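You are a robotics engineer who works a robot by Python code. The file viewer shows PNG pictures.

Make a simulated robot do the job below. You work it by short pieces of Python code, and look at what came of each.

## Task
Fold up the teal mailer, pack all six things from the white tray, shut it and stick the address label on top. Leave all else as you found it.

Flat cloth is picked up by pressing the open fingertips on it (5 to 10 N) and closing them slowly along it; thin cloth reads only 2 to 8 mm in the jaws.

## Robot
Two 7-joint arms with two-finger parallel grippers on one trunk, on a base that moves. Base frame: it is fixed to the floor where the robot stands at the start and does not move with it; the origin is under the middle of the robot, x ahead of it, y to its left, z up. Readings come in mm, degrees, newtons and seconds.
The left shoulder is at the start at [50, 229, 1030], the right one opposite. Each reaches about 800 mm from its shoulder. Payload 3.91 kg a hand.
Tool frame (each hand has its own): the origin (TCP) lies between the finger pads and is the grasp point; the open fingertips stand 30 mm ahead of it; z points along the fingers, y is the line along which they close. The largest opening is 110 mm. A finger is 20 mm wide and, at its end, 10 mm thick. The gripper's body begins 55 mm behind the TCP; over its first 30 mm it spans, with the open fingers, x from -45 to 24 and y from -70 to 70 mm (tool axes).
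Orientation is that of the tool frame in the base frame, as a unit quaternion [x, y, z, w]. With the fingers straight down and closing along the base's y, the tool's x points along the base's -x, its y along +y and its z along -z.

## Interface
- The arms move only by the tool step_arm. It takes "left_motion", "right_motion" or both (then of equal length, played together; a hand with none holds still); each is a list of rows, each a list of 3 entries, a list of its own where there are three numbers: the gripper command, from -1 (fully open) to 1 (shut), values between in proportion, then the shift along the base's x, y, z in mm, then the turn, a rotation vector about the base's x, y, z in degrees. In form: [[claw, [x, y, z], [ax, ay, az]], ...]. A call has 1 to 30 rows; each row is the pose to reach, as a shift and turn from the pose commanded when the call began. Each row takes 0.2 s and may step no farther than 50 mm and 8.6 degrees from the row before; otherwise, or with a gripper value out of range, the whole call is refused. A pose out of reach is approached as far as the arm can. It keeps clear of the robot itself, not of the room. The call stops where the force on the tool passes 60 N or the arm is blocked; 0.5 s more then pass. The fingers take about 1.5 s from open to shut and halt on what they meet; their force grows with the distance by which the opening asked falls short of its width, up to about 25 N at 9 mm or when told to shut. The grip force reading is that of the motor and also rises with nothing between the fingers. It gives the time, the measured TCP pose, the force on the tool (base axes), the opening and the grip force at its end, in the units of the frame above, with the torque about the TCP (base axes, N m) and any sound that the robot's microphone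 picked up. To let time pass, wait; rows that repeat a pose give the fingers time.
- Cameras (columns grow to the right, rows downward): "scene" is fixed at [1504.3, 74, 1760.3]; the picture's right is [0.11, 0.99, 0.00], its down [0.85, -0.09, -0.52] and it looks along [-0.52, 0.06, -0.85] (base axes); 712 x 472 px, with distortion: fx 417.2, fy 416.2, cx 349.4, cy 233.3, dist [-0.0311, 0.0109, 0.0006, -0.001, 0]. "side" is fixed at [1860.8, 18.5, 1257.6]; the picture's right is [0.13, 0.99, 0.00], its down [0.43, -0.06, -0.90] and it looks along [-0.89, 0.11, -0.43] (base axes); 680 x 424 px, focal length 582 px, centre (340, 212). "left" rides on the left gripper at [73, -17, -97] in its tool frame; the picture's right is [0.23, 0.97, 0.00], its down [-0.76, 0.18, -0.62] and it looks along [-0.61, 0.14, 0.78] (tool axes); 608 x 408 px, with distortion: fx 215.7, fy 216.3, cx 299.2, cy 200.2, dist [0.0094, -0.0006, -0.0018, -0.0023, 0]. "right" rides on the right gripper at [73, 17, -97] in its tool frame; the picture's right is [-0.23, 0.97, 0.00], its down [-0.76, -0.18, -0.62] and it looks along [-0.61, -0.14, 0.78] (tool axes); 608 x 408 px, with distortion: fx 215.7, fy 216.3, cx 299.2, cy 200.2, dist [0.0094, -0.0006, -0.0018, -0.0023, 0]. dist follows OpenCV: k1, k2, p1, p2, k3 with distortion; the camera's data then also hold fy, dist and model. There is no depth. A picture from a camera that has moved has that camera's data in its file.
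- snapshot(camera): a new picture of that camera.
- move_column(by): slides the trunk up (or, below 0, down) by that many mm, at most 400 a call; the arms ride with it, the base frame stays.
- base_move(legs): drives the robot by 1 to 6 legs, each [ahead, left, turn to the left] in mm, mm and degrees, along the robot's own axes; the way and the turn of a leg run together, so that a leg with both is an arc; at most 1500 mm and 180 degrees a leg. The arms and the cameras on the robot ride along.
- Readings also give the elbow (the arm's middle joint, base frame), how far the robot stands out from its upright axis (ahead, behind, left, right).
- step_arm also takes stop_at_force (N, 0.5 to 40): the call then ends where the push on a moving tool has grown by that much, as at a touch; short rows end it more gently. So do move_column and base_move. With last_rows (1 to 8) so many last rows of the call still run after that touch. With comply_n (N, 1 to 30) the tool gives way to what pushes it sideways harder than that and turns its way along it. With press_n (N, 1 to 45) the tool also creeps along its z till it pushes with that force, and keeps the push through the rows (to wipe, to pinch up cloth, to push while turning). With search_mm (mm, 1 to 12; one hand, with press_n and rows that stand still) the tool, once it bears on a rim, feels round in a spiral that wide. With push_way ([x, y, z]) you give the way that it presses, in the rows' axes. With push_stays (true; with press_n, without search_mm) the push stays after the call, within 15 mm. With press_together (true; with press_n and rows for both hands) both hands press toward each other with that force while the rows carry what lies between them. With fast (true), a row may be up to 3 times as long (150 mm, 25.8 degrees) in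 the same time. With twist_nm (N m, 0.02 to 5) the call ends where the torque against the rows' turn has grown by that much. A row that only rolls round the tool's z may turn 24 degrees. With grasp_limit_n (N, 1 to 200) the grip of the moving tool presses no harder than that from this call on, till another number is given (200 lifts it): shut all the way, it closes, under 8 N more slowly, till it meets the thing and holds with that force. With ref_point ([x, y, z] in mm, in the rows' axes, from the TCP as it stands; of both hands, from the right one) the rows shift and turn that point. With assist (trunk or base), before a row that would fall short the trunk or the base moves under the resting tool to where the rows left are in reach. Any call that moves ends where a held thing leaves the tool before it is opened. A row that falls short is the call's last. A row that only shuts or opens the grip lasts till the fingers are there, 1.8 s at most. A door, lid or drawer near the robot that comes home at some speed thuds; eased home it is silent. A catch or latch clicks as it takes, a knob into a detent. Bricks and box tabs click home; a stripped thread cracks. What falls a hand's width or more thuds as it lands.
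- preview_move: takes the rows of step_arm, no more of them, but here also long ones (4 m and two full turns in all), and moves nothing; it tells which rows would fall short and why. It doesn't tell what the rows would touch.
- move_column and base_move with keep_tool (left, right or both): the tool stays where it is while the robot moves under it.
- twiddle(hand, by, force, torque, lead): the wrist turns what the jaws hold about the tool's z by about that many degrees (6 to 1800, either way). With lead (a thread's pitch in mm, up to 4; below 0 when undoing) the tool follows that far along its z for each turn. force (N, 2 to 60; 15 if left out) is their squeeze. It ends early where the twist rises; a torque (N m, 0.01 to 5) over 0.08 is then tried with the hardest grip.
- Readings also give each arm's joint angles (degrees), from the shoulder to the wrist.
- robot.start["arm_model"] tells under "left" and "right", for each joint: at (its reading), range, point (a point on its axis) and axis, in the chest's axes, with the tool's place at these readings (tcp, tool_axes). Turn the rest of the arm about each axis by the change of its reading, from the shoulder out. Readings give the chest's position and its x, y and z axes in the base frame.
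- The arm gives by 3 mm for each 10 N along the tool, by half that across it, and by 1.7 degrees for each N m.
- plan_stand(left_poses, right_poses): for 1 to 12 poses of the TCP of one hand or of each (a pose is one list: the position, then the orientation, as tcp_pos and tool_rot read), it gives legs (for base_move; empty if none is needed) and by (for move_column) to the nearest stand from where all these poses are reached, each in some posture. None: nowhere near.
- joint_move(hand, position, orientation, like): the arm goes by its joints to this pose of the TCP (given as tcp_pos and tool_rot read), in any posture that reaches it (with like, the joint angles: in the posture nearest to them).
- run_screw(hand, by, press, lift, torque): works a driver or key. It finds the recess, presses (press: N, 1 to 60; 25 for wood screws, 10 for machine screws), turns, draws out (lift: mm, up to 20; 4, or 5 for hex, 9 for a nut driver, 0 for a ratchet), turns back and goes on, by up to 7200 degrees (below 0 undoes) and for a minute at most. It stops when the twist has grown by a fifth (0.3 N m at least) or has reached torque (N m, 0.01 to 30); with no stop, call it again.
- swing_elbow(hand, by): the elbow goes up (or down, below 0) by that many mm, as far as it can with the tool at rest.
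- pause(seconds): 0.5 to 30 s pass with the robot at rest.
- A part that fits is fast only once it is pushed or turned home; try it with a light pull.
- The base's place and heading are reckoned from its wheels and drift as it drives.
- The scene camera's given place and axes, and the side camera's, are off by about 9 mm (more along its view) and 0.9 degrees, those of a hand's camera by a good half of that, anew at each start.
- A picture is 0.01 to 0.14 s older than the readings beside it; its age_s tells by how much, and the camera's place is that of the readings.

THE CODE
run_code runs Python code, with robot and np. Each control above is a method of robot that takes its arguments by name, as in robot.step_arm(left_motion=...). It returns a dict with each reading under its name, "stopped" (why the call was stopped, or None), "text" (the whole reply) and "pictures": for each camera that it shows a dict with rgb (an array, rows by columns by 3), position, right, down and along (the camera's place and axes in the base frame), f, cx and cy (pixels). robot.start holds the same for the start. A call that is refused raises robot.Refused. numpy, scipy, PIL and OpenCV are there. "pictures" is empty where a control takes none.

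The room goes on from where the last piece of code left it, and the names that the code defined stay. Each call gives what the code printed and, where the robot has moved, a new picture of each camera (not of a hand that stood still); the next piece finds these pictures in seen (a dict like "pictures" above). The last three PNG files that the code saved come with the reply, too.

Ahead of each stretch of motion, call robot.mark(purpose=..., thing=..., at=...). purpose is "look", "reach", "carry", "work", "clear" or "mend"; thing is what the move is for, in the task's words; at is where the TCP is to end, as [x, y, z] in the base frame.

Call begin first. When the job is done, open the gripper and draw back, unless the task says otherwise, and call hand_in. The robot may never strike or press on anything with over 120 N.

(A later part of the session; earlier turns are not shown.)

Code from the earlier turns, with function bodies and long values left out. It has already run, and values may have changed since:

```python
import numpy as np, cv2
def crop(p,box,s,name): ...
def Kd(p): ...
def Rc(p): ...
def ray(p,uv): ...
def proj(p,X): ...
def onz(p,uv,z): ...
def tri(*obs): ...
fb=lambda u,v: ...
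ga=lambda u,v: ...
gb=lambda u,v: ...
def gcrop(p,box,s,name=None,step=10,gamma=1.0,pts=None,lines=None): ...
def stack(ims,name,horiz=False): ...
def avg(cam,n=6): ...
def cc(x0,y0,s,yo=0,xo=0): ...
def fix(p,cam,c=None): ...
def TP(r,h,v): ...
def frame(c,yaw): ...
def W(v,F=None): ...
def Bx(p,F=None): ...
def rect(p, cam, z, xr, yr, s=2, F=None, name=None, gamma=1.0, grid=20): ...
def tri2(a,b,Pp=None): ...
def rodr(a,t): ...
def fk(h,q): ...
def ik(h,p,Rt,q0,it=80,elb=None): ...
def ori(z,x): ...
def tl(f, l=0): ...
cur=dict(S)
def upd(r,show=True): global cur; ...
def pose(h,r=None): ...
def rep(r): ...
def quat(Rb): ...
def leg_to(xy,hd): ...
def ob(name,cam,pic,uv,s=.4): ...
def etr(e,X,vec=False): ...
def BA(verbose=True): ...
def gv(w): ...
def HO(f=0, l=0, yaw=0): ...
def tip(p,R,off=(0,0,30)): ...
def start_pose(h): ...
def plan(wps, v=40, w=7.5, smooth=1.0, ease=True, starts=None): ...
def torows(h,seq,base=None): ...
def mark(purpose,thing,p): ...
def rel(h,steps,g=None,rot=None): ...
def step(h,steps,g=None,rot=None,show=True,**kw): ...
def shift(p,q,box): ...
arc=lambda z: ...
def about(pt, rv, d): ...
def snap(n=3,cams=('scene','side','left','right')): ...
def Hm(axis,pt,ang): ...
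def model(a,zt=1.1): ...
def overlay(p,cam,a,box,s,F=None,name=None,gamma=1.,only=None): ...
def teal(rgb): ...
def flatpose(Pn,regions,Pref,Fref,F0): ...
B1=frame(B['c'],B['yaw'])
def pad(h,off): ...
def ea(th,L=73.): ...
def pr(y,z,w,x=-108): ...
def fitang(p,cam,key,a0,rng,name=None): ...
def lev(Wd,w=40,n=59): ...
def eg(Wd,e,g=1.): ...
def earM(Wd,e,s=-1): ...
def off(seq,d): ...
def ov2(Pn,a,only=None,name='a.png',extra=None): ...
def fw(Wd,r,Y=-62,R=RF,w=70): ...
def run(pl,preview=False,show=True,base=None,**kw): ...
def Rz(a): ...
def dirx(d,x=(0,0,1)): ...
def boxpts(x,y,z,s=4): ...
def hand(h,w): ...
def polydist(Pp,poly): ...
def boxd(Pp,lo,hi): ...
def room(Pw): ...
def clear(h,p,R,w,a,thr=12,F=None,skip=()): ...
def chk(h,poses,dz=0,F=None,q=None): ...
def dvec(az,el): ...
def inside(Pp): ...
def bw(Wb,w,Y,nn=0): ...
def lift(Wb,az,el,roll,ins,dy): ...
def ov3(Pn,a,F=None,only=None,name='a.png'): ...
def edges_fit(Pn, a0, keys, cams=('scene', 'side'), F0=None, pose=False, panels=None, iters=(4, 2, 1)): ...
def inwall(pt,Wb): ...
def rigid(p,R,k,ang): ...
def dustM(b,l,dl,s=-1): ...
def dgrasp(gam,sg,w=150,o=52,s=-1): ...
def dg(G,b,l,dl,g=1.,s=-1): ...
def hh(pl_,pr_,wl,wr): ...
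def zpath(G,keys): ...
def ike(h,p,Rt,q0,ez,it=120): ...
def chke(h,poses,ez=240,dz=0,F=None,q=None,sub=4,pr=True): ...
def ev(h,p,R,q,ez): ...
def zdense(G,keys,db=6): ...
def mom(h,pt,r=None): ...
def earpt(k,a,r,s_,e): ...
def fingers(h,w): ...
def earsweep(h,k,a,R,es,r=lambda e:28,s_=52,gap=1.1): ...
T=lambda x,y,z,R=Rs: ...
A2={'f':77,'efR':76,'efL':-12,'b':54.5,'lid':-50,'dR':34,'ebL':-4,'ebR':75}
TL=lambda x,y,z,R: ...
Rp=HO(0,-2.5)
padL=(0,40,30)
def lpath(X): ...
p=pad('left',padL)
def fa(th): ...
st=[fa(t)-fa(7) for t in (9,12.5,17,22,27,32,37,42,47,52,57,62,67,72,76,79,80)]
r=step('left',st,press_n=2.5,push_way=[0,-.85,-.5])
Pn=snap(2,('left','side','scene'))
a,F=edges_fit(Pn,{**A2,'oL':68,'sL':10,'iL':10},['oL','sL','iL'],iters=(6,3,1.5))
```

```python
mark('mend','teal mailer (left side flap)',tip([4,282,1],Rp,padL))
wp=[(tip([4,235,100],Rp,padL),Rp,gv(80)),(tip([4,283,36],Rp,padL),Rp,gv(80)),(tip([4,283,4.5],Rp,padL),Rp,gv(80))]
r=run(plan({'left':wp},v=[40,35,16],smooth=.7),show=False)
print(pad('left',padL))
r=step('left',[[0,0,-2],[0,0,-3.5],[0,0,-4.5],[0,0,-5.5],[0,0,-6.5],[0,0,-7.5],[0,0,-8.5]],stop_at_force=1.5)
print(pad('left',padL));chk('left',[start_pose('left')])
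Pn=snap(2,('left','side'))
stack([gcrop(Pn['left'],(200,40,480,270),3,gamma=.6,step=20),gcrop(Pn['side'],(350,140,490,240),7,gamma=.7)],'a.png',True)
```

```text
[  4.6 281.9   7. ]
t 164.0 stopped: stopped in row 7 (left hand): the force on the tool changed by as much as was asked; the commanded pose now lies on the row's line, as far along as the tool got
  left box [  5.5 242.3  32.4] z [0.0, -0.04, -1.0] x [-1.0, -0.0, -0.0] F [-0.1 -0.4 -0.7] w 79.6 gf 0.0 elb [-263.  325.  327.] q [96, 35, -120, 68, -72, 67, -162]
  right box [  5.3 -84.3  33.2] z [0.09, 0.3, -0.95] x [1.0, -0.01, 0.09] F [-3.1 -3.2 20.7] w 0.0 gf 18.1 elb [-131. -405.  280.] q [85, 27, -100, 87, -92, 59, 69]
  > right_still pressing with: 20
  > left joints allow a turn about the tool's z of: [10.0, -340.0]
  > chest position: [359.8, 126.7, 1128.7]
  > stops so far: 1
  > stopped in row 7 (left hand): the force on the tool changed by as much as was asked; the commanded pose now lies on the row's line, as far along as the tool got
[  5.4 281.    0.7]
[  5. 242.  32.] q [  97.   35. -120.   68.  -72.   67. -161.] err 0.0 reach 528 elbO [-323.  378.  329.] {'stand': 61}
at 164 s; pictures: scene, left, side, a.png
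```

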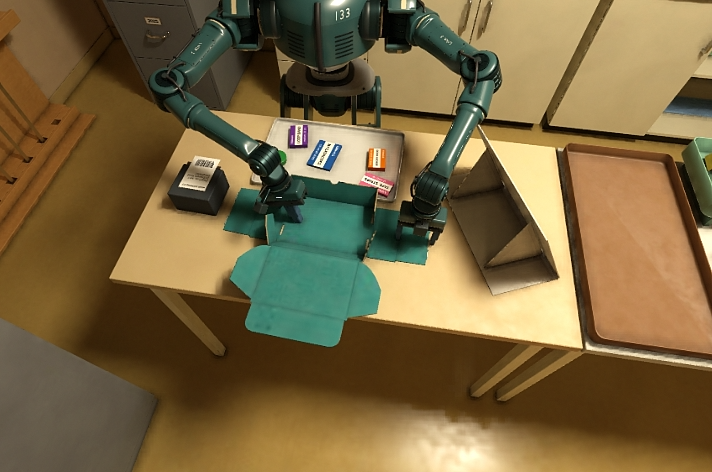

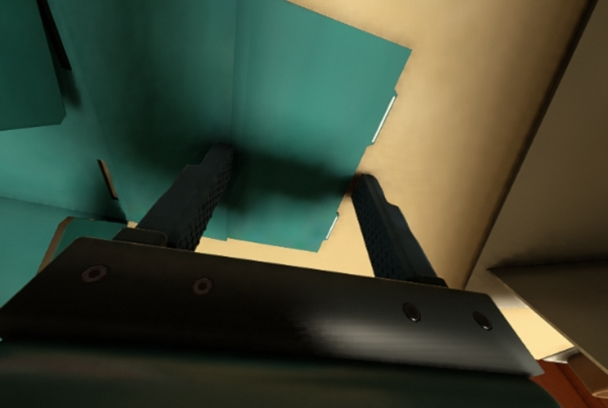

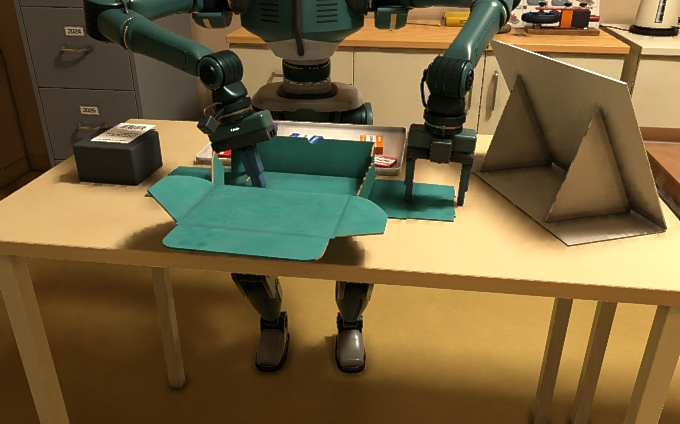

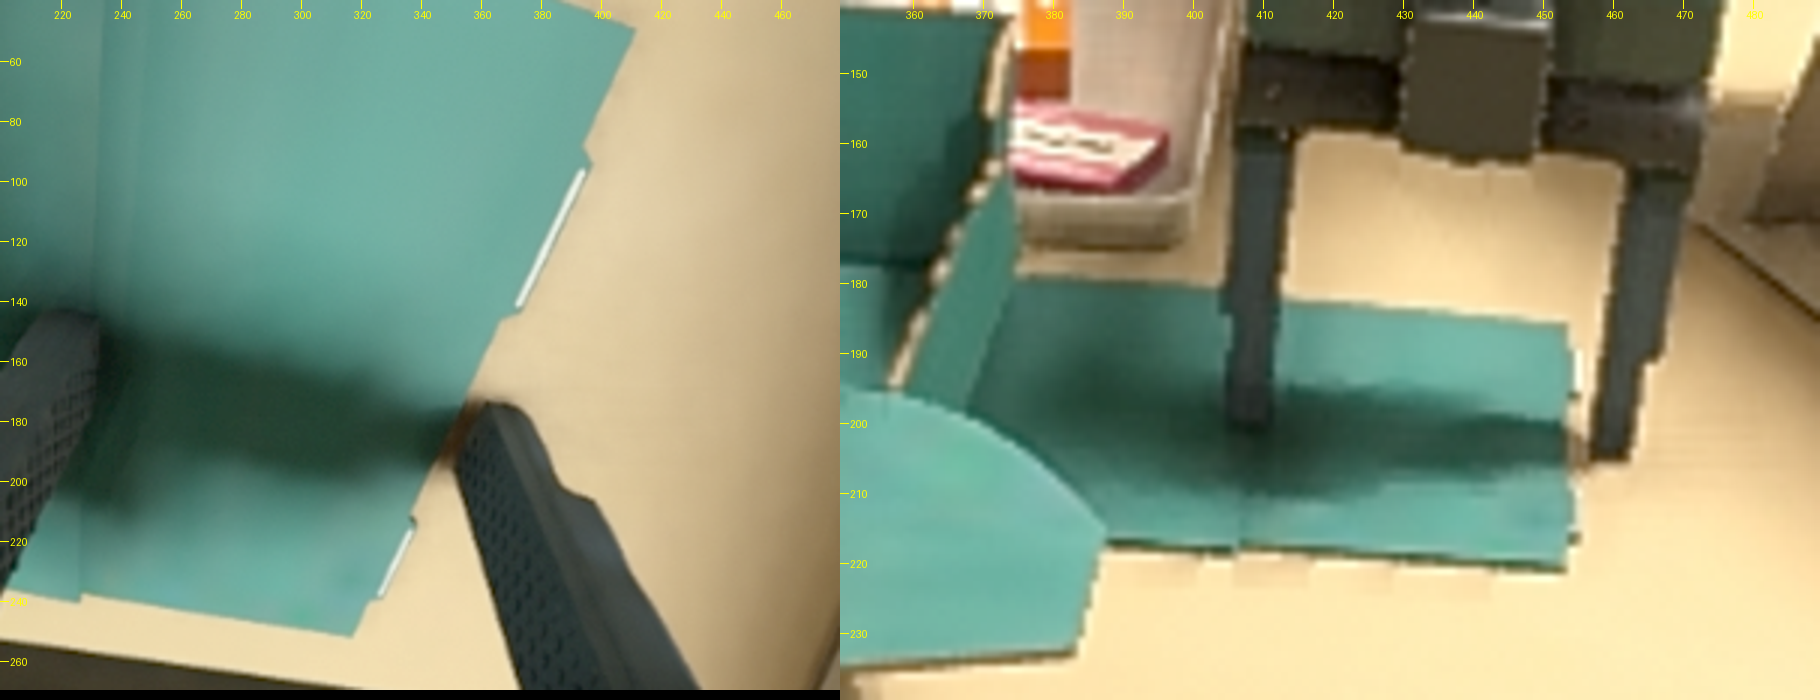

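```python
def ia(al,pre,Ye=275.7):
    a=np.radians(al);return np.array([0,Ye-76.7+6.5*np.cos(a/2)+(70.2-pre)*np.cos(a),0.2+6.5*np.sin(a/2)+(70.2-pre)*np.sin(a)])
p=pad('left',padL)*[0,1,1]
seq=[np.array([0,278,.1])]+[ia(*x) for x in((0,1.),(0,2.2),(0,2.6),(3,2.8),(8,3),(15,3.2),(23,3.2),(32,3.3),(41,3.4),(50,3.5),(59,3.6),(67,3.6),(74,3.6),(78,3.6))]
mark('work','teal mailer (lift the left side flap)',tip([5,218,72],Rp,padL))
r=step('left',[s-p for s in seq])
print(pad('left',padL),r['left_wrist_torque'])
Pn=snap(2,('left','side','scene'))
stack([gcrop(Pn['left'],(160,20,480,270),3,gamma=.6,step=20),gcrop(Pn['side'],(340,110,490,240),6,gamma=.7)],'a.png',True)
```

```text
t 167.4 stopped: None
  left box [  5.4 180.7 102.4] z [0.0, -0.03, -1.0] x [-1.0, -0.01, -0.0] F [-3.1  3.2  5.3] w 80.0 gf 1.1 elb [-258.  313.  366.] q [104, 32, -117, 74, -71, 74, -152]
  right box [  5.4 -84.4  33.2] z [0.09, 0.3, -0.95] x [1.0, -0.02, 0.09] F [-2.2 -3.4 18.5] w 0.0 gf 18.4 elb [-131. -405.  280.] q [85, 27, -100, 87, -92, 59, 69]
  > right_still pressing with: 20
  > left joints allow a turn about the tool's z of: [20.0, -330.0]
  > chest position: [359.3, 126.8, 1128.8]
  > stops so far: 1
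[  5.1 219.9  71.3] [0.31, 0.05, 0.13]
at 167 s; pictures: scene, left, side, a.png
```

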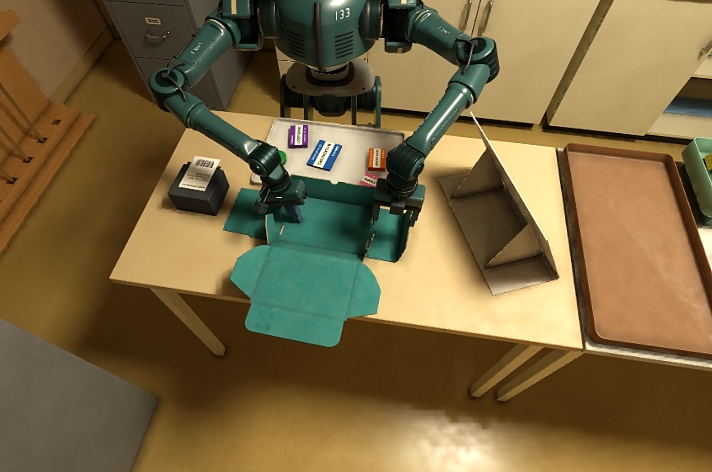

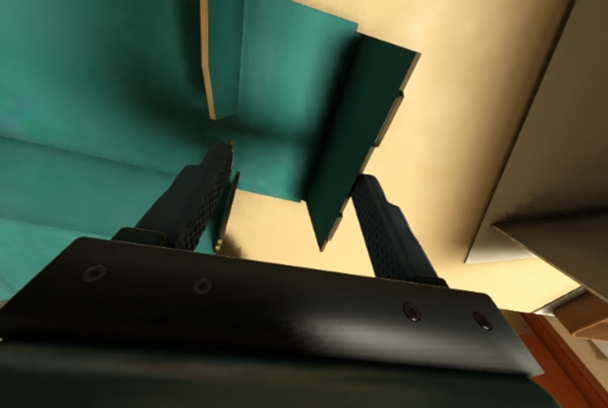

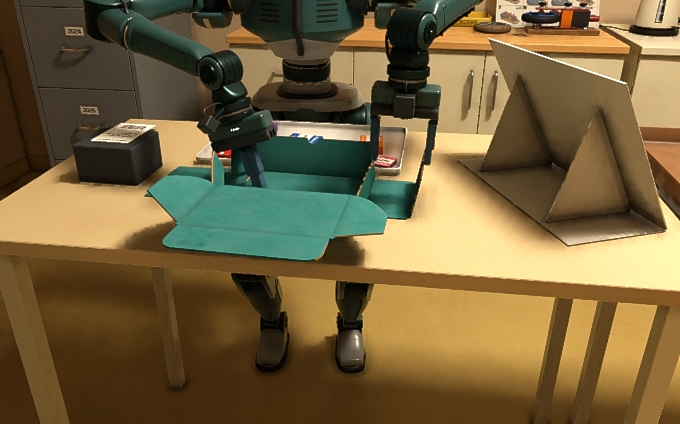

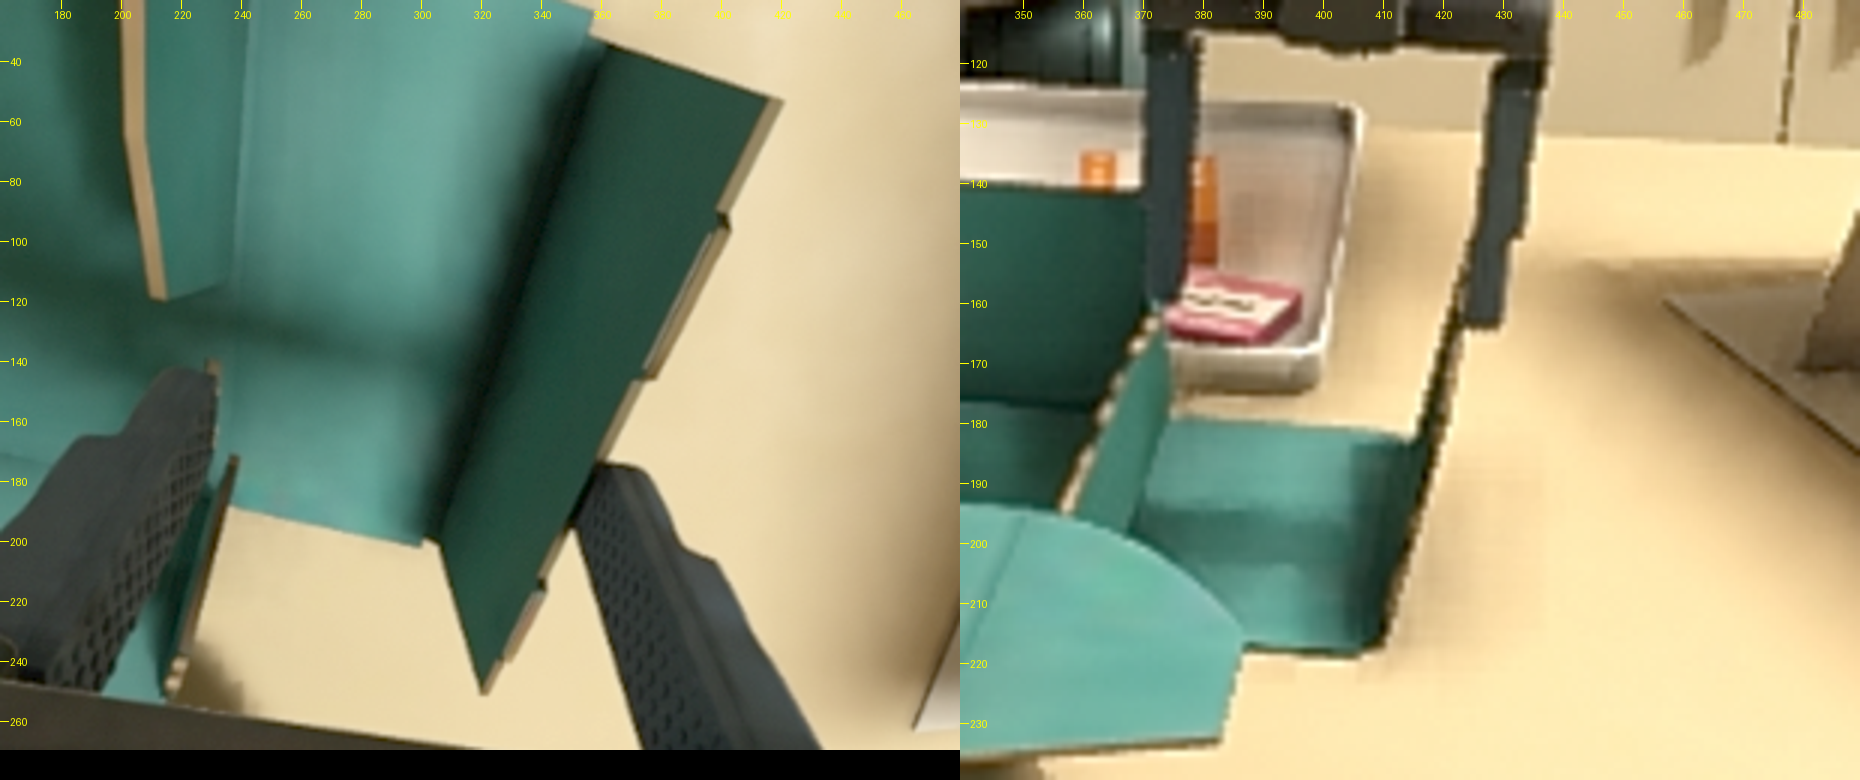

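```python
for X,l,f,yaw in((5,0,0,0),(5,10,0,0),(5,15,0,0),(30,10,0,0),(5,10,-10,0),(5,10,15,0)):
    R=HO(f,l,yaw);p=tip([X,266,27],R,(0,-10,30));print(X,l,f,end=' ');chke('left',[(p,R)],335)
```

```text
5 0 0 [5, 276, 57] q [98, 38, -118, 67, -74, 72, -164]  err 0.0 reach 531 elbO [-332, 390, 336] {'stand': 64}
5 10 0 [5, 271, 58] q [98, 36, -117, 70, -85, 76, -155]  err 0.0 reach 522 elbO [-325, 380, 336] {'stand': 71}
5 15 0 [5, 268, 59] q [98, 34, -117, 71, -90, 78, -151]  err 0.0 reach 519 elbO [-320, 373, 336] {'stand': 75}
30 10 0 [30, 271, 58] q [97, 30, -120, 61, -81, 74, -160]  err 0.0 reach 546 elbO [-309, 355, 336] {'stand': 82}
5 10 -10 [10, 271, 58] q [97, 27, -123, 55, -74, 82, -164]  err 0.0 reach 559 elbO [-301, 338, 336] {'stand': 89}
5 10 15 [-3, 271, 57] q [99, 46, -116, 87, -100, 64, -143]  err 0.0 reach 469 elbO [-359, 421, 336] {'stand': 52}
at 167 s; pictures: none, as the robot has not moved
```

```python
Rq=HO(0,7);inL=(0,-10,30)
mark('reach','teal mailer (behind the left side flap)',tip([12,270,27],Rq,inL))
wp=[(tip([6,238,73],Rp,padL),Rp,gv(70)),(tip([10,272,72],HO(0,3),(0,15,30)),HO(0,3),gv(26)),(tip([12,274,56],Rq,inL),Rq,1.)]
r=run(plan({'left':wp},v=[14,16,14],smooth=.6))
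Pn=snap(3,('left','side','scene'))
a,F=edges_fit(Pn,{**A2,'oL':1,'sL':19,'iL':19},['oL','sL','iL'],iters=(3,1.5))
stack([overlay(Pn['left'],'left',a,(60,0,560,300),1.8,gamma=.7),overlay(Pn['side'],'side',a,(300,90,490,240),5,gamma=.7)],'a.png',True)
chk('left',[start_pose('left')])
```

```text
t 169.8 stopped: None
  left box [ 12.  280.6  85.5] z [0.0, 0.11, -0.99] x [-1.0, 0.0, 0.0] F [ 0.5 -0.4  0.3] w 0.0 gf 19.3 elb [-271.  327.  358.] q [102, 35, -121, 67, -76, 74, -161]
  right box [  5.4 -84.4  33.2] z [0.09, 0.3, -0.95] x [1.0, -0.02, 0.09] F [-2.9 -3.9 20.2] w 0.0 gf 18.7 elb [-127. -407.  280.] q [85, 27, -100, 87, -92, 59, 69]
  > right_still pressing with: 20
  > left joints allow a turn about the tool's z of: [10.0, -340.0]
  > chest position: [359.4, 126.1, 1130.0]
  > stops so far: 1
{'oL': 0.8, 'sL': -1.4, 'iL': 31.4} []
[ 12. 281.  86.] q [ 102.   35. -121.   67.  -76.   75. -162.] err 0.0 reach 531 elbO [-327.  378.  357.] {'stand': 91}
at 170 s; pictures: scene, left, side, a.png
```

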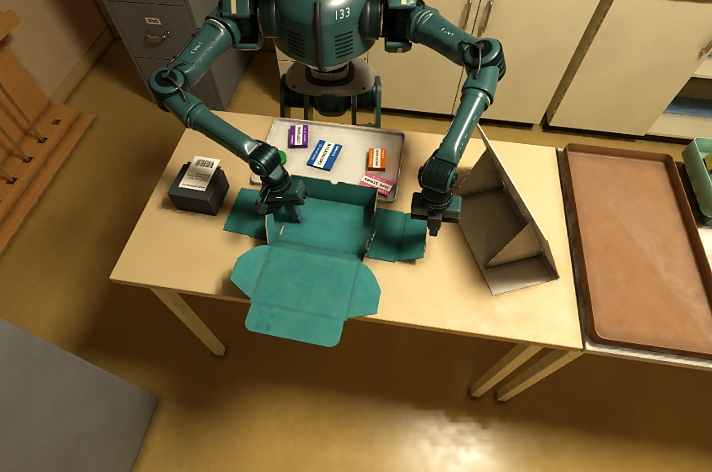

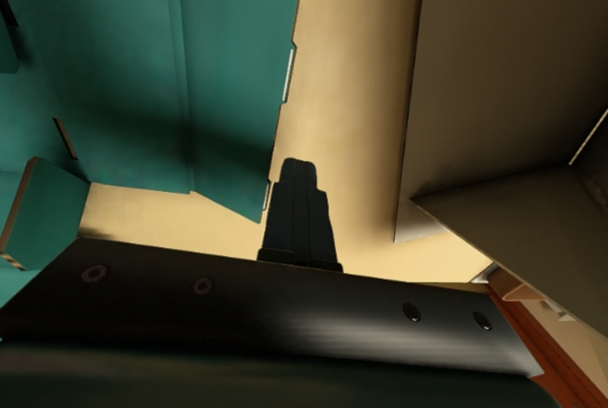

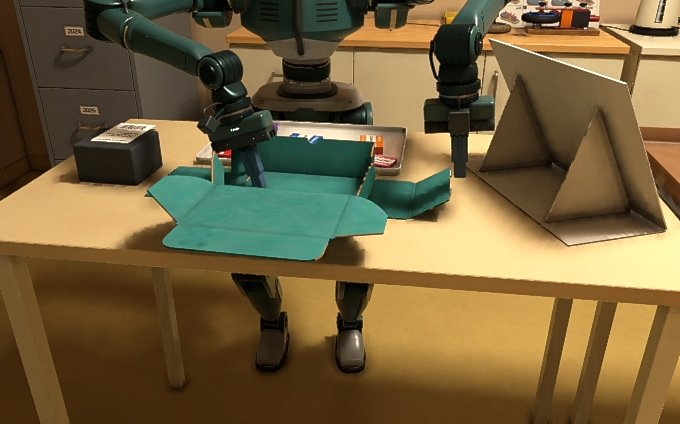

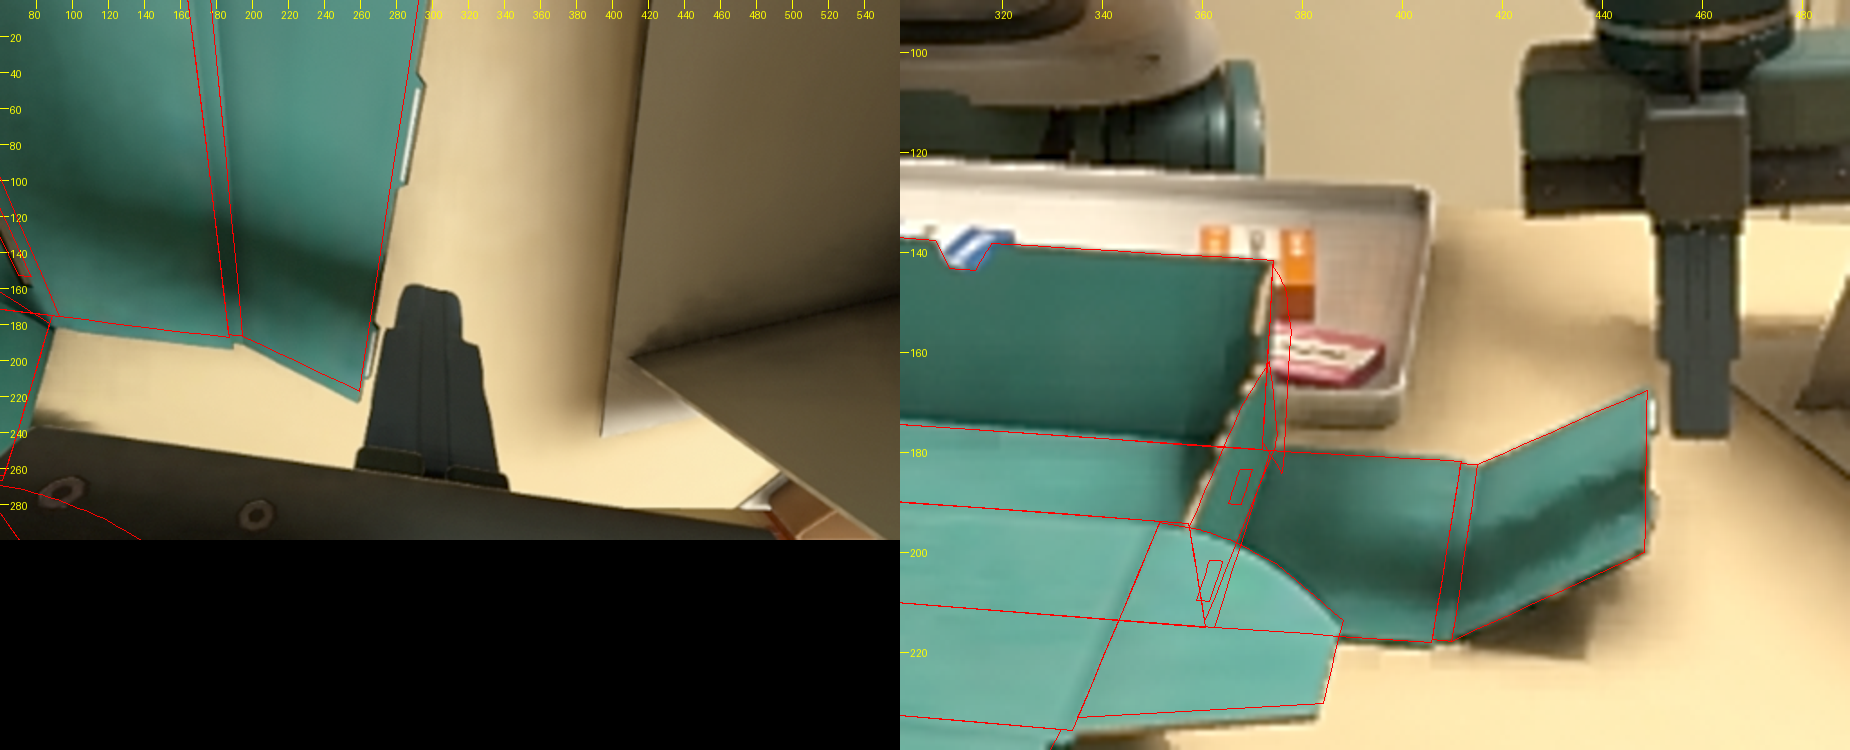

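```python
A2.update(b=51,lid=-49,efL=84,oL=1,sL=15,iL=15,f=77)
Re=HO(0,0,-90)
pR,RR0=start_pose('right');b0=(pR+[3,2,-13],RR0)
wp=[(pR+[0,0,25],RR0,1.),(tip([22,-88,88],HO(2,8,222)),HO(2,8,222),gv(30)),(tip([34,-116,108],HO(0,2,258)),HO(0,2,258),gv(90)),(tip([38,-128,100],Re),Re,-1.)]
pl=plan({'right':wp},v=28,w=7.5,starts={'right':b0},smooth=.7)
print([(i,c) for i,(p,R,g) in enumerate(pl['right']) for c in [clear('right',p,R,55*(1-g),A2,thr=7)] if c and i>1])
q=chk('right',pl['right'][2::3]+pl['right'][-1:])
mark('reach','teal mailer (right ears, to hold the walls upright)',tip([38,-128,80],Re))
r=run(pl,base={'right':b0})
Pn=snap(3,('right','side','scene'))
a,F=edges_fit(Pn,A2,['b','lid','ebR','efR','f'],iters=(3,1.5),pose=True)
stack([overlay(Pn['right'],'right',a,(60,0,560,300),1.9,gamma=.7),overlay(Pn['side'],'side',a,(130,70,400,270),3.2,gamma=.7)],'a.png',True)
```

```text
[]
[  8. -86.  68.] q [ 89.  27. -99.  87. -89.  64.  61.] err 0.0 reach 470 elbO [-275. -366.  300.] {}
[ 16. -89.  97.] q [ 92.  24. -98.  83. -85.  72.  39.] err 0.0 reach 484 elbO [-270. -353.  318.] {}
[ 23. -96. 121.] q [ 95.  22. -97.  79. -83.  78.  17.] err 0.0 reach 496 elbO [-268. -342.  332.] {}
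[  31. -111.  133.] q [ 96.  21. -97.  76. -82.  83.  -6.] err 0.0 reach 506 elbO [-267. -339.  338.] {}
[  37. -126.  132.] q [ 96.  21. -98.  74. -83.  86. -27.] err 0.2 reach 511 elbO [-267. -339.  338.] {}
[  38. -128.  130.] q [ 96.  21. -98.  74. -83.  86. -29.] err 0.0 reach 511 elbO [-267. -339.  338.] {}
t 174.2 stopped: None
  left box [ 12.1 280.2  84.8] z [-0.0, 0.11, -0.99] x [-1.0, 0.0, 0.0] F [ 0.6 -0.8  0.1] w 0.0 gf 19.8 elb [-271.  327.  358.] q [102, 35, -121, 67, -76, 74, -161]
  right box [  30.  -129.1  132.9] z [0.01, -0.01, -1.0] x [-0.0, 1.0, -0.01] F [-0.3 -0.5 -0.4] w 109.5 gf 0.1 elb [-126. -386.  339.] q [96, 23, -97, 77, -84, 87, -27]
  > right joints allow a turn about the tool's z of: [200.0, -140.0]
  > chest position: [361.8, 127.4, 1130.8]
  > stops so far: 1
{'b': 50.3, 'lid': -48.1, 'ebR': 76.9, 'efR': 77.7, 'f': 77.6} [ 0.2 -0.2 -1.7]
at 174 s; pictures: scene, right, side, a.png
```

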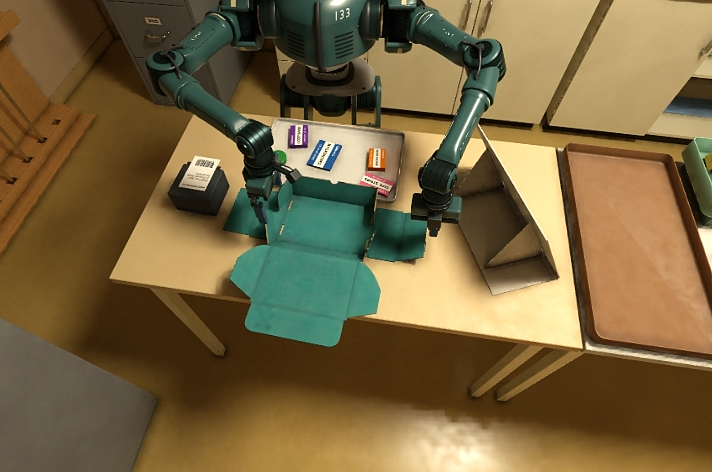

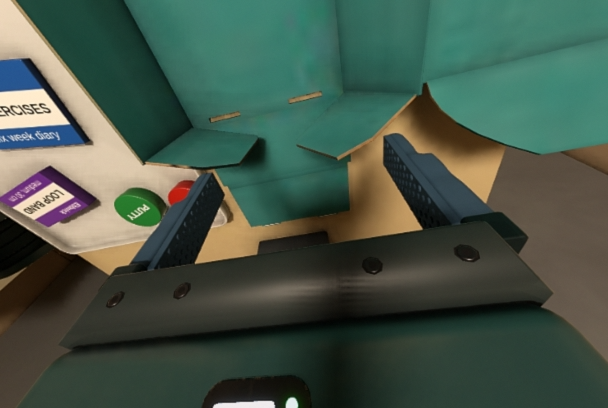

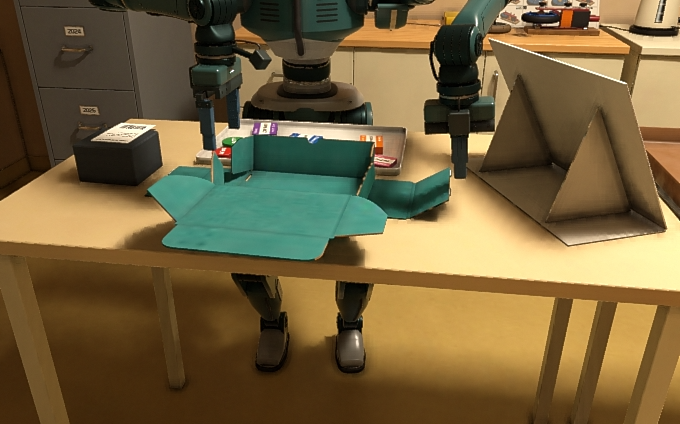

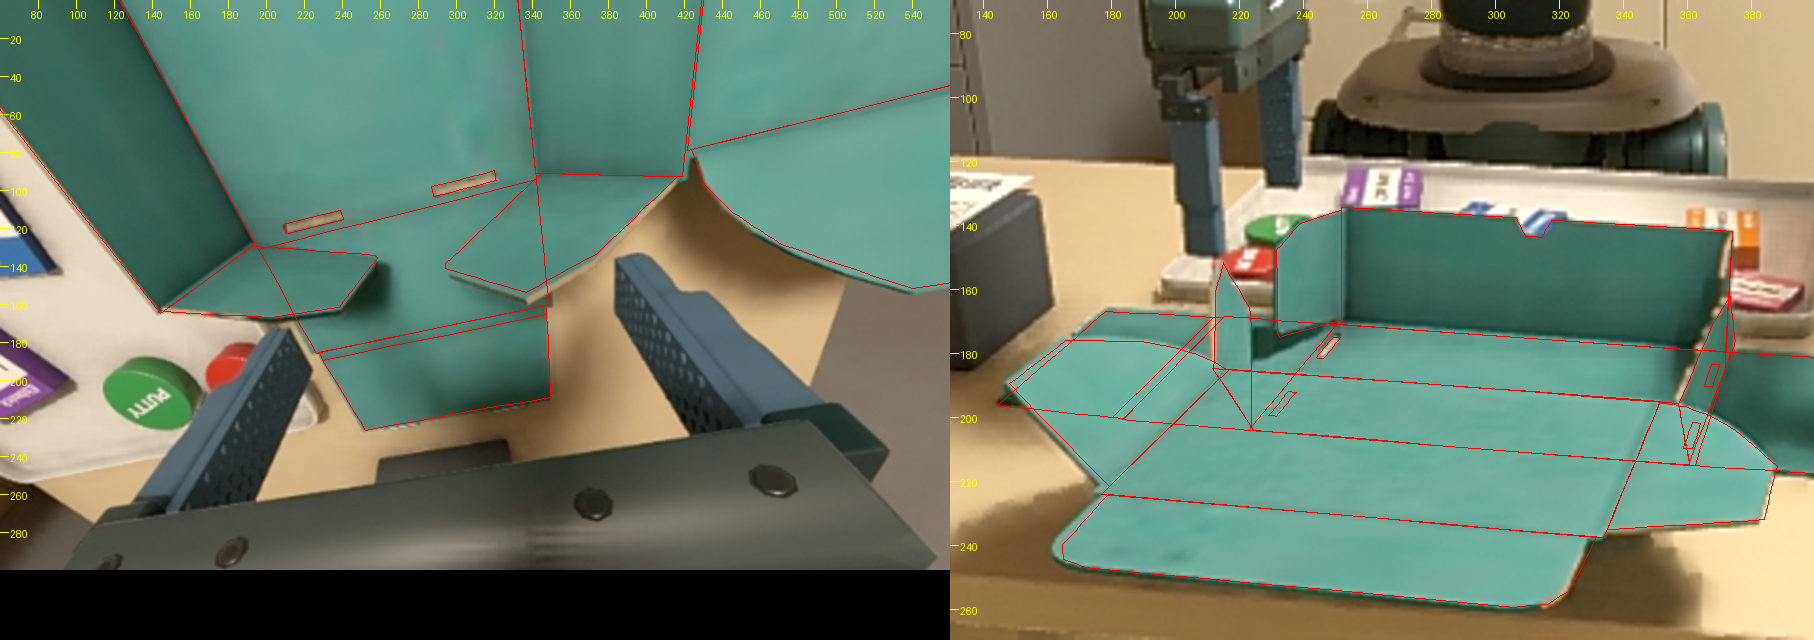

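```python
def ep(lam,r=69.4,n=38): l=np.radians(lam);return np.array([78+r*np.sin(l)-n*np.cos(l),1.1+r*np.cos(l)+n*np.sin(l)])
def epose(lam,w,tilt,dz=0):
    R=HO(-tilt,0,-90);x,z=ep(lam);s=1 if R[0,1]>0 else -1
    return (tip([x,-128.5,z+dz],R,(0,s*w/2,30)),R,gv(w))
e0=epose(39.7,110,2,1.5);print(e0[0],e0[0]+e0[1]@[0,55,30],e0[0]+e0[1]@[0,-55,30])
```

```text
[  39.2 -128.5  112.2] [  93.1 -128.5   80.3] [ -16.8 -128.5   84.1]
at 174 s; pictures: none, as the robot has not moved
```

```python
mark('work','teal mailer (hold front and back walls upright)',epose(1.5,80,0)[0])
r=run(plan({'right':[e0]},v=12),show=False)
seq=[e0,epose(39.7,110,2,0),epose(39.7,110,2,-.5)]+[epose(l,w,t,-.5) for l,w,t in((37,110,2),(32,110,2),(26,110,2),(20,110,1.6),(15,110,.8),(12,106,0),(8,96,0),(4.5,87,0),(2,81,0),(2,81,0))]
r=run({'right':seq},base={'right':e0[:2]},press_n=10,push_way=[0,0,-1],push_stays=True)
Pn=snap(3,('right','side','scene'))
a,F=edges_fit(Pn,{**A2,'b':87,'f':87},['b','lid','ebR','efR','f','ebL','efL'],iters=(3,1.5),pose=True)
stack([overlay(Pn['right'],'right',a,(60,0,560,300),1.9,gamma=.7),overlay(Pn['scene'],'scene',a,(200,130,460,350),3,gamma=.7)],'a.png',True)
```

```text
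t 178.3 stopped: None
  left box [ 11.7 280.2  85.2] z [-0.0, 0.11, -0.99] x [-1.0, 0.0, 0.0] F [-0.1  0.6 -0.3] w 0.0 gf 19.5 elb [-271.  327.  358.] q [102, 35, -121, 67, -76, 74, -161]
  right box [   5.  -130.5  102.2] z [0.0, 0.01, -1.0] x [0.0, 1.0, 0.01] F [-0.7 -1.5 10.4] w 79.9 gf 0.1 elb [-127. -395.  323.] q [93, 25, -97, 85, -87, 84, -22]
  > right_still pressing with: 10
  > right joints allow a turn about the tool's z of: [190.0, -150.0]
  > chest position: [361.3, 127.5, 1130.9]
  > stops so far: 1
{'b': 81.8, 'lid': -45.5, 'ebR': 74.1, 'efR': 75.0, 'f': 89.6, 'ebL': 76.7, 'efL': 91.5} [-4.6  0.9 -3.2]
at 178 s; pictures: scene, right, side, a.png
```

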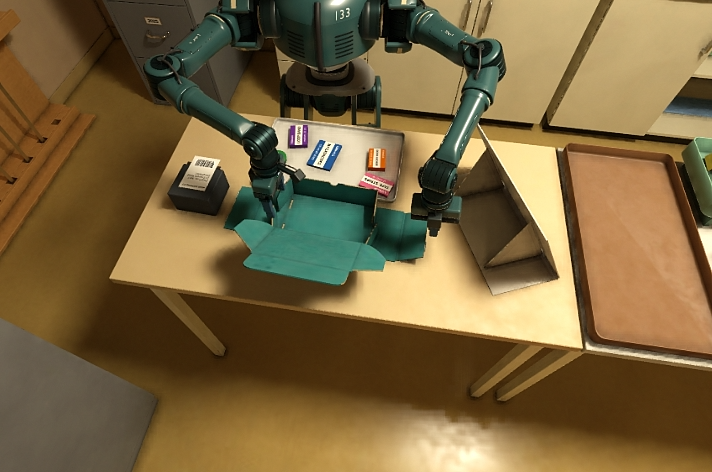

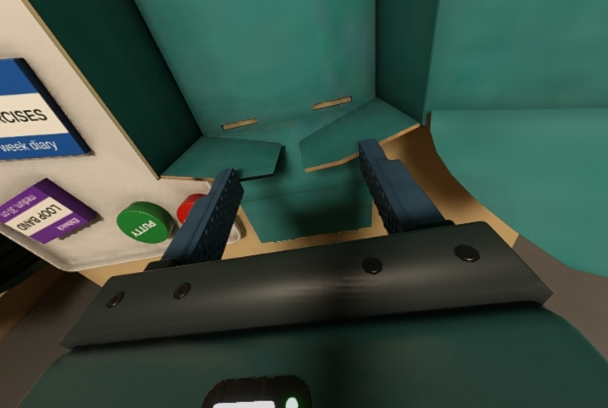

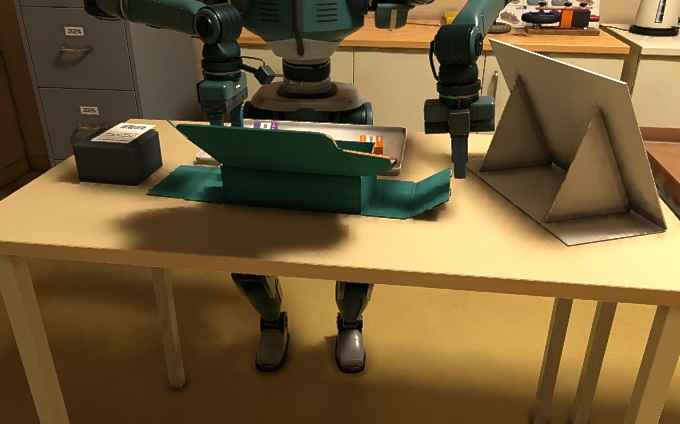

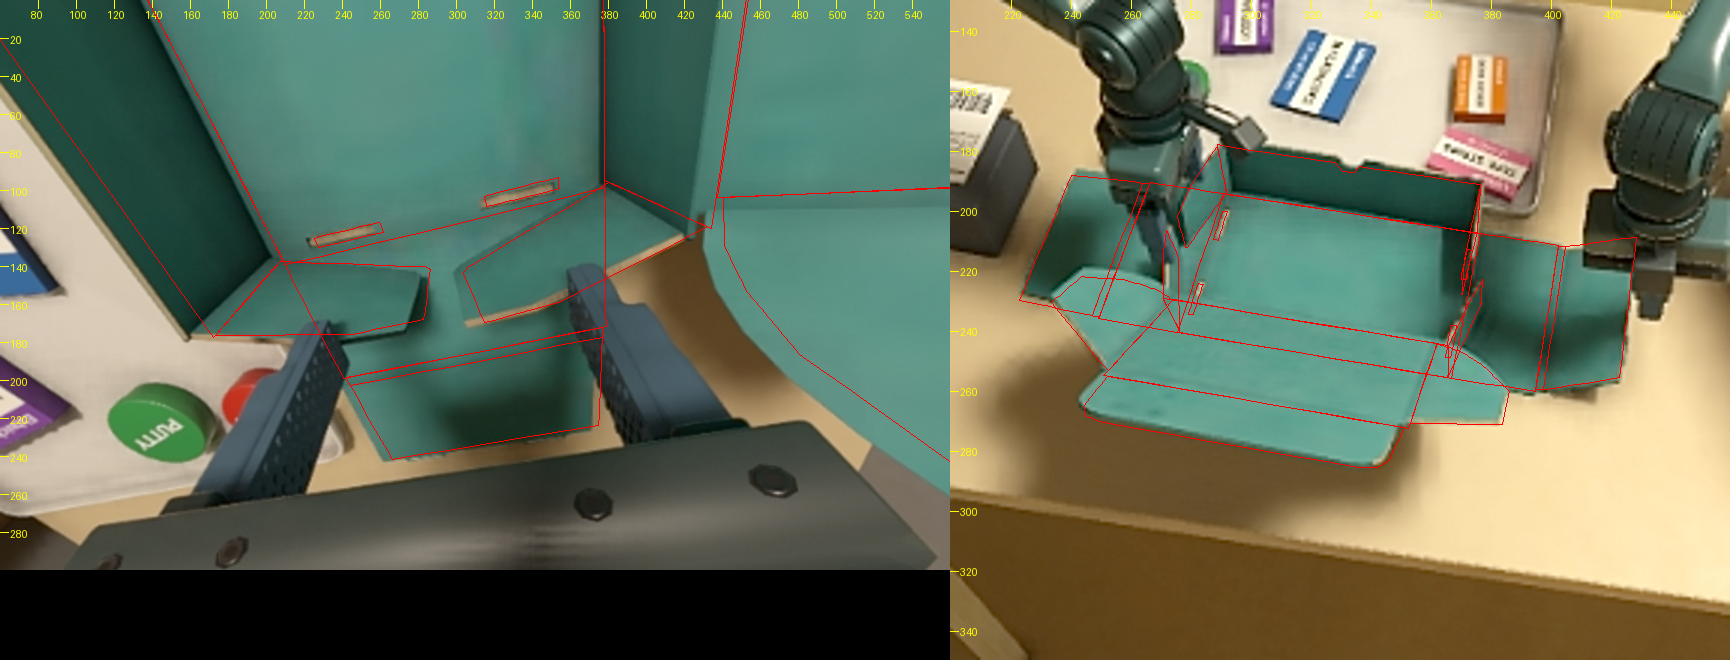

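```python
from scipy.optimize import least_squares
gcrop(Pn['right'],(140,70,450,200),6,'a.png',gamma=.6)
def fitpts(p,cam,a0,keys,obs,xy=True):
    q=fix(p,cam)
    def res(x):
        a={**a0,**dict(zip(keys,x))};M=model(a);d=np.r_[x[len(keys):],0] if xy else np.zeros(3)
        return np.concatenate([proj(q,W(np.atleast_2d((M[k][i] if i is not None else M[k].mean(0))+d)))[0]-uv for k,i,uv in obs])
    s=least_squares(res,np.r_[[a0[k] for k in keys],[0,0] if xy else []]);print(dict(zip(keys,s.x.round(1))),s.x[len(keys):],res(s.x).round(1));return s.x
print(list(model(a)))
```

```text
['bot', 'f', 'b', 'lid', 't', 'efL', 'ebL', 'oL', 'sL', 'iL', 'dL', 'slL-41.5', 'slL41.5', 'efR', 'ebR', 'oR', 'sR', 'iR', 'dR', 'slR-41.5', 'slR41.5']
at 178 s; pictures: a.png
```

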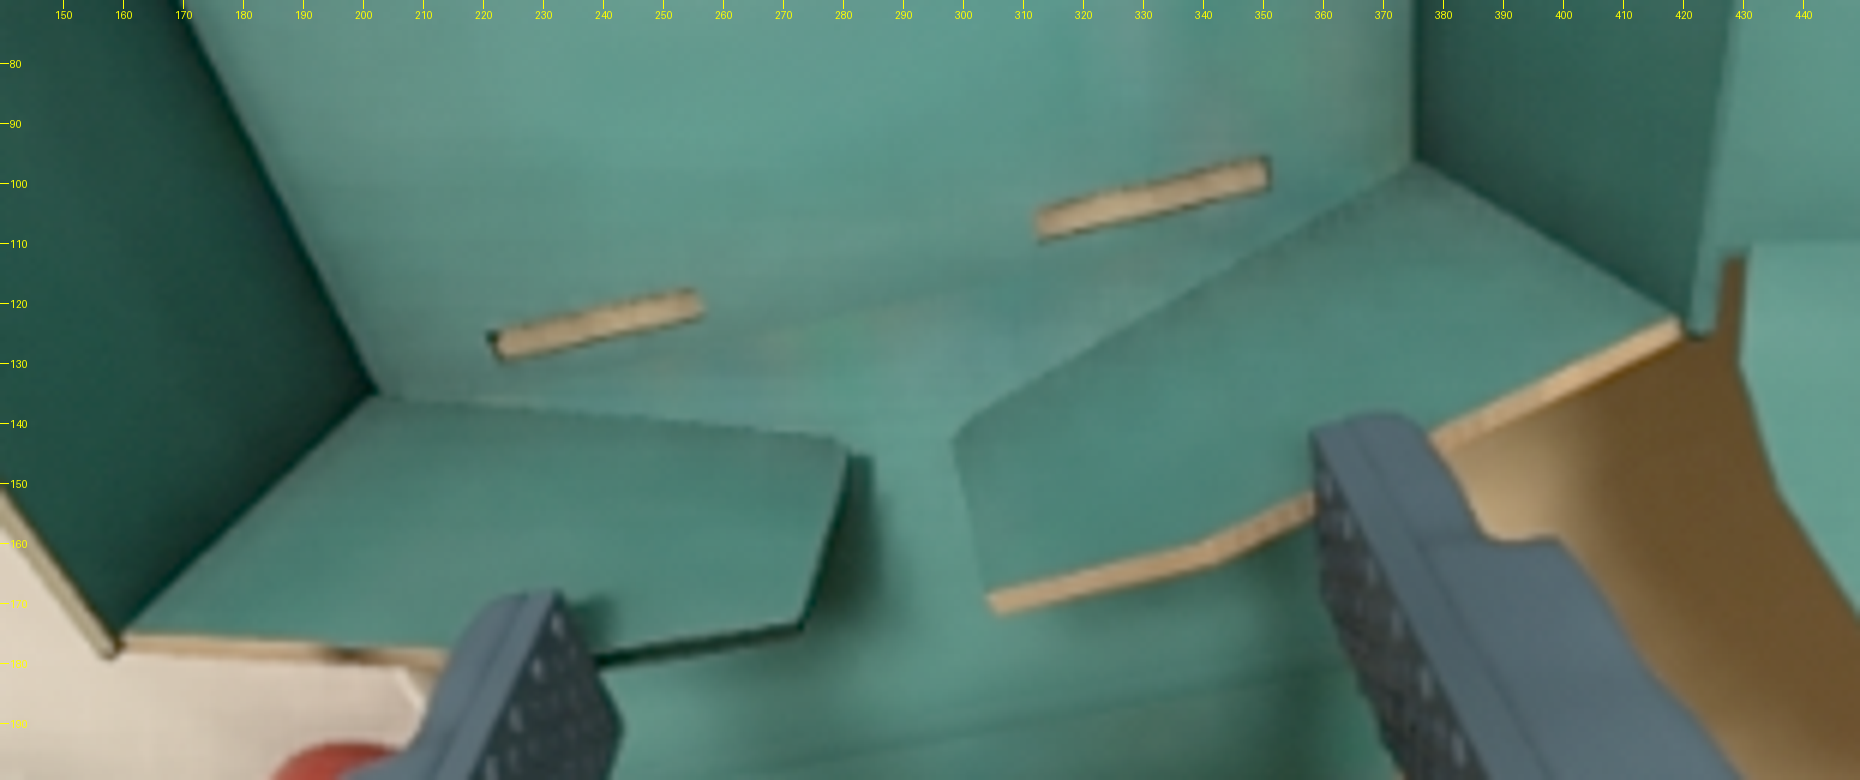

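```python
x=fitpts(Pn['right'],'right',{**a,'b':85,'f':86},['f','b','efR','ebR'],[('slR-41.5',None,(239,123.5)),('slR41.5',None,(331.5,102.5)),('f',1,(158,178.5)),('b',1,(423.5,125.5)),('efR',3,(273,174)),('ebR',3,(305,170)),('ebR',4,(341,162))])
```

```text
{'f': np.float64(84.6), 'b': np.float64(84.9), 'efR': np.float64(75.0), 'ebR': np.float64(73.6)} [-3.1 -0.4] [ 1.   0.9 -0.9 -0.4  1.8  1.7 -2.2 -1.8 -1.4  0.1  0.8  0.1  1.4 -1.4]
at 178 s; pictures: none, as the robot has not moved
```

```python
mark('work','teal mailer (hold front and back walls upright)',start_pose('right')[0])
r=step('right',[[0,0,-.5],[0,0,-1],[0,0,-1.5],[0,0,-1.5],[0,0,-1.5]],g=gv(74),press_n=22,push_way=[0,0,-1],push_stays=True)
Pn=snap(3,('right','side','scene'))
a,F=edges_fit(Pn,{**a,'b':88,'f':88,'lid':-50},['b','lid','f','ebL','efL'],iters=(3,1.5),pose=True)
stack([overlay(Pn['right'],'right',a,(140,60,460,220),3.2,F,gamma=.7),overlay(Pn['scene'],'scene',a,(200,150,460,310),3.2,F,gamma=.7)],'a.png',True)
```

```text
t 179.7 stopped: None
  left box [ 11.2 279.9  84.6] z [0.0, 0.11, -0.99] x [-1.0, 0.0, -0.0] F [-0.3  0.   0. ] w 0.0 gf 19.8 elb [-271.  327.  358.] q [102, 35, -121, 67, -76, 74, -161]
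  right box [   5.6 -129.5  100.3] z [0.02, 0.01, -1.0] x [0.0, 1.0, 0.01] F [-1.5 -4.1 22.2] w 72.0 gf 0.0 elb [-128. -398.  317.] q [92, 25, -98, 85, -88, 83, -22]
  > left_mean force: [-0.04, -0.28, 0.15]
  > right_mean force: [-2.42, -2.89, 23.28]
  > right_still pressing with: 22
  > right joints allow a turn about the tool's z of: [190.0, -150.0]
  > chest position: [359.1, 125.7, 1130.3]
  > stops so far: 1
{'b': 87.6, 'lid': -49.0, 'f': 91.7, 'ebL': 77.0, 'efL': 91.5} [-2.8  0.7 -3.7]
at 180 s; pictures: scene, right, side, a.png
```

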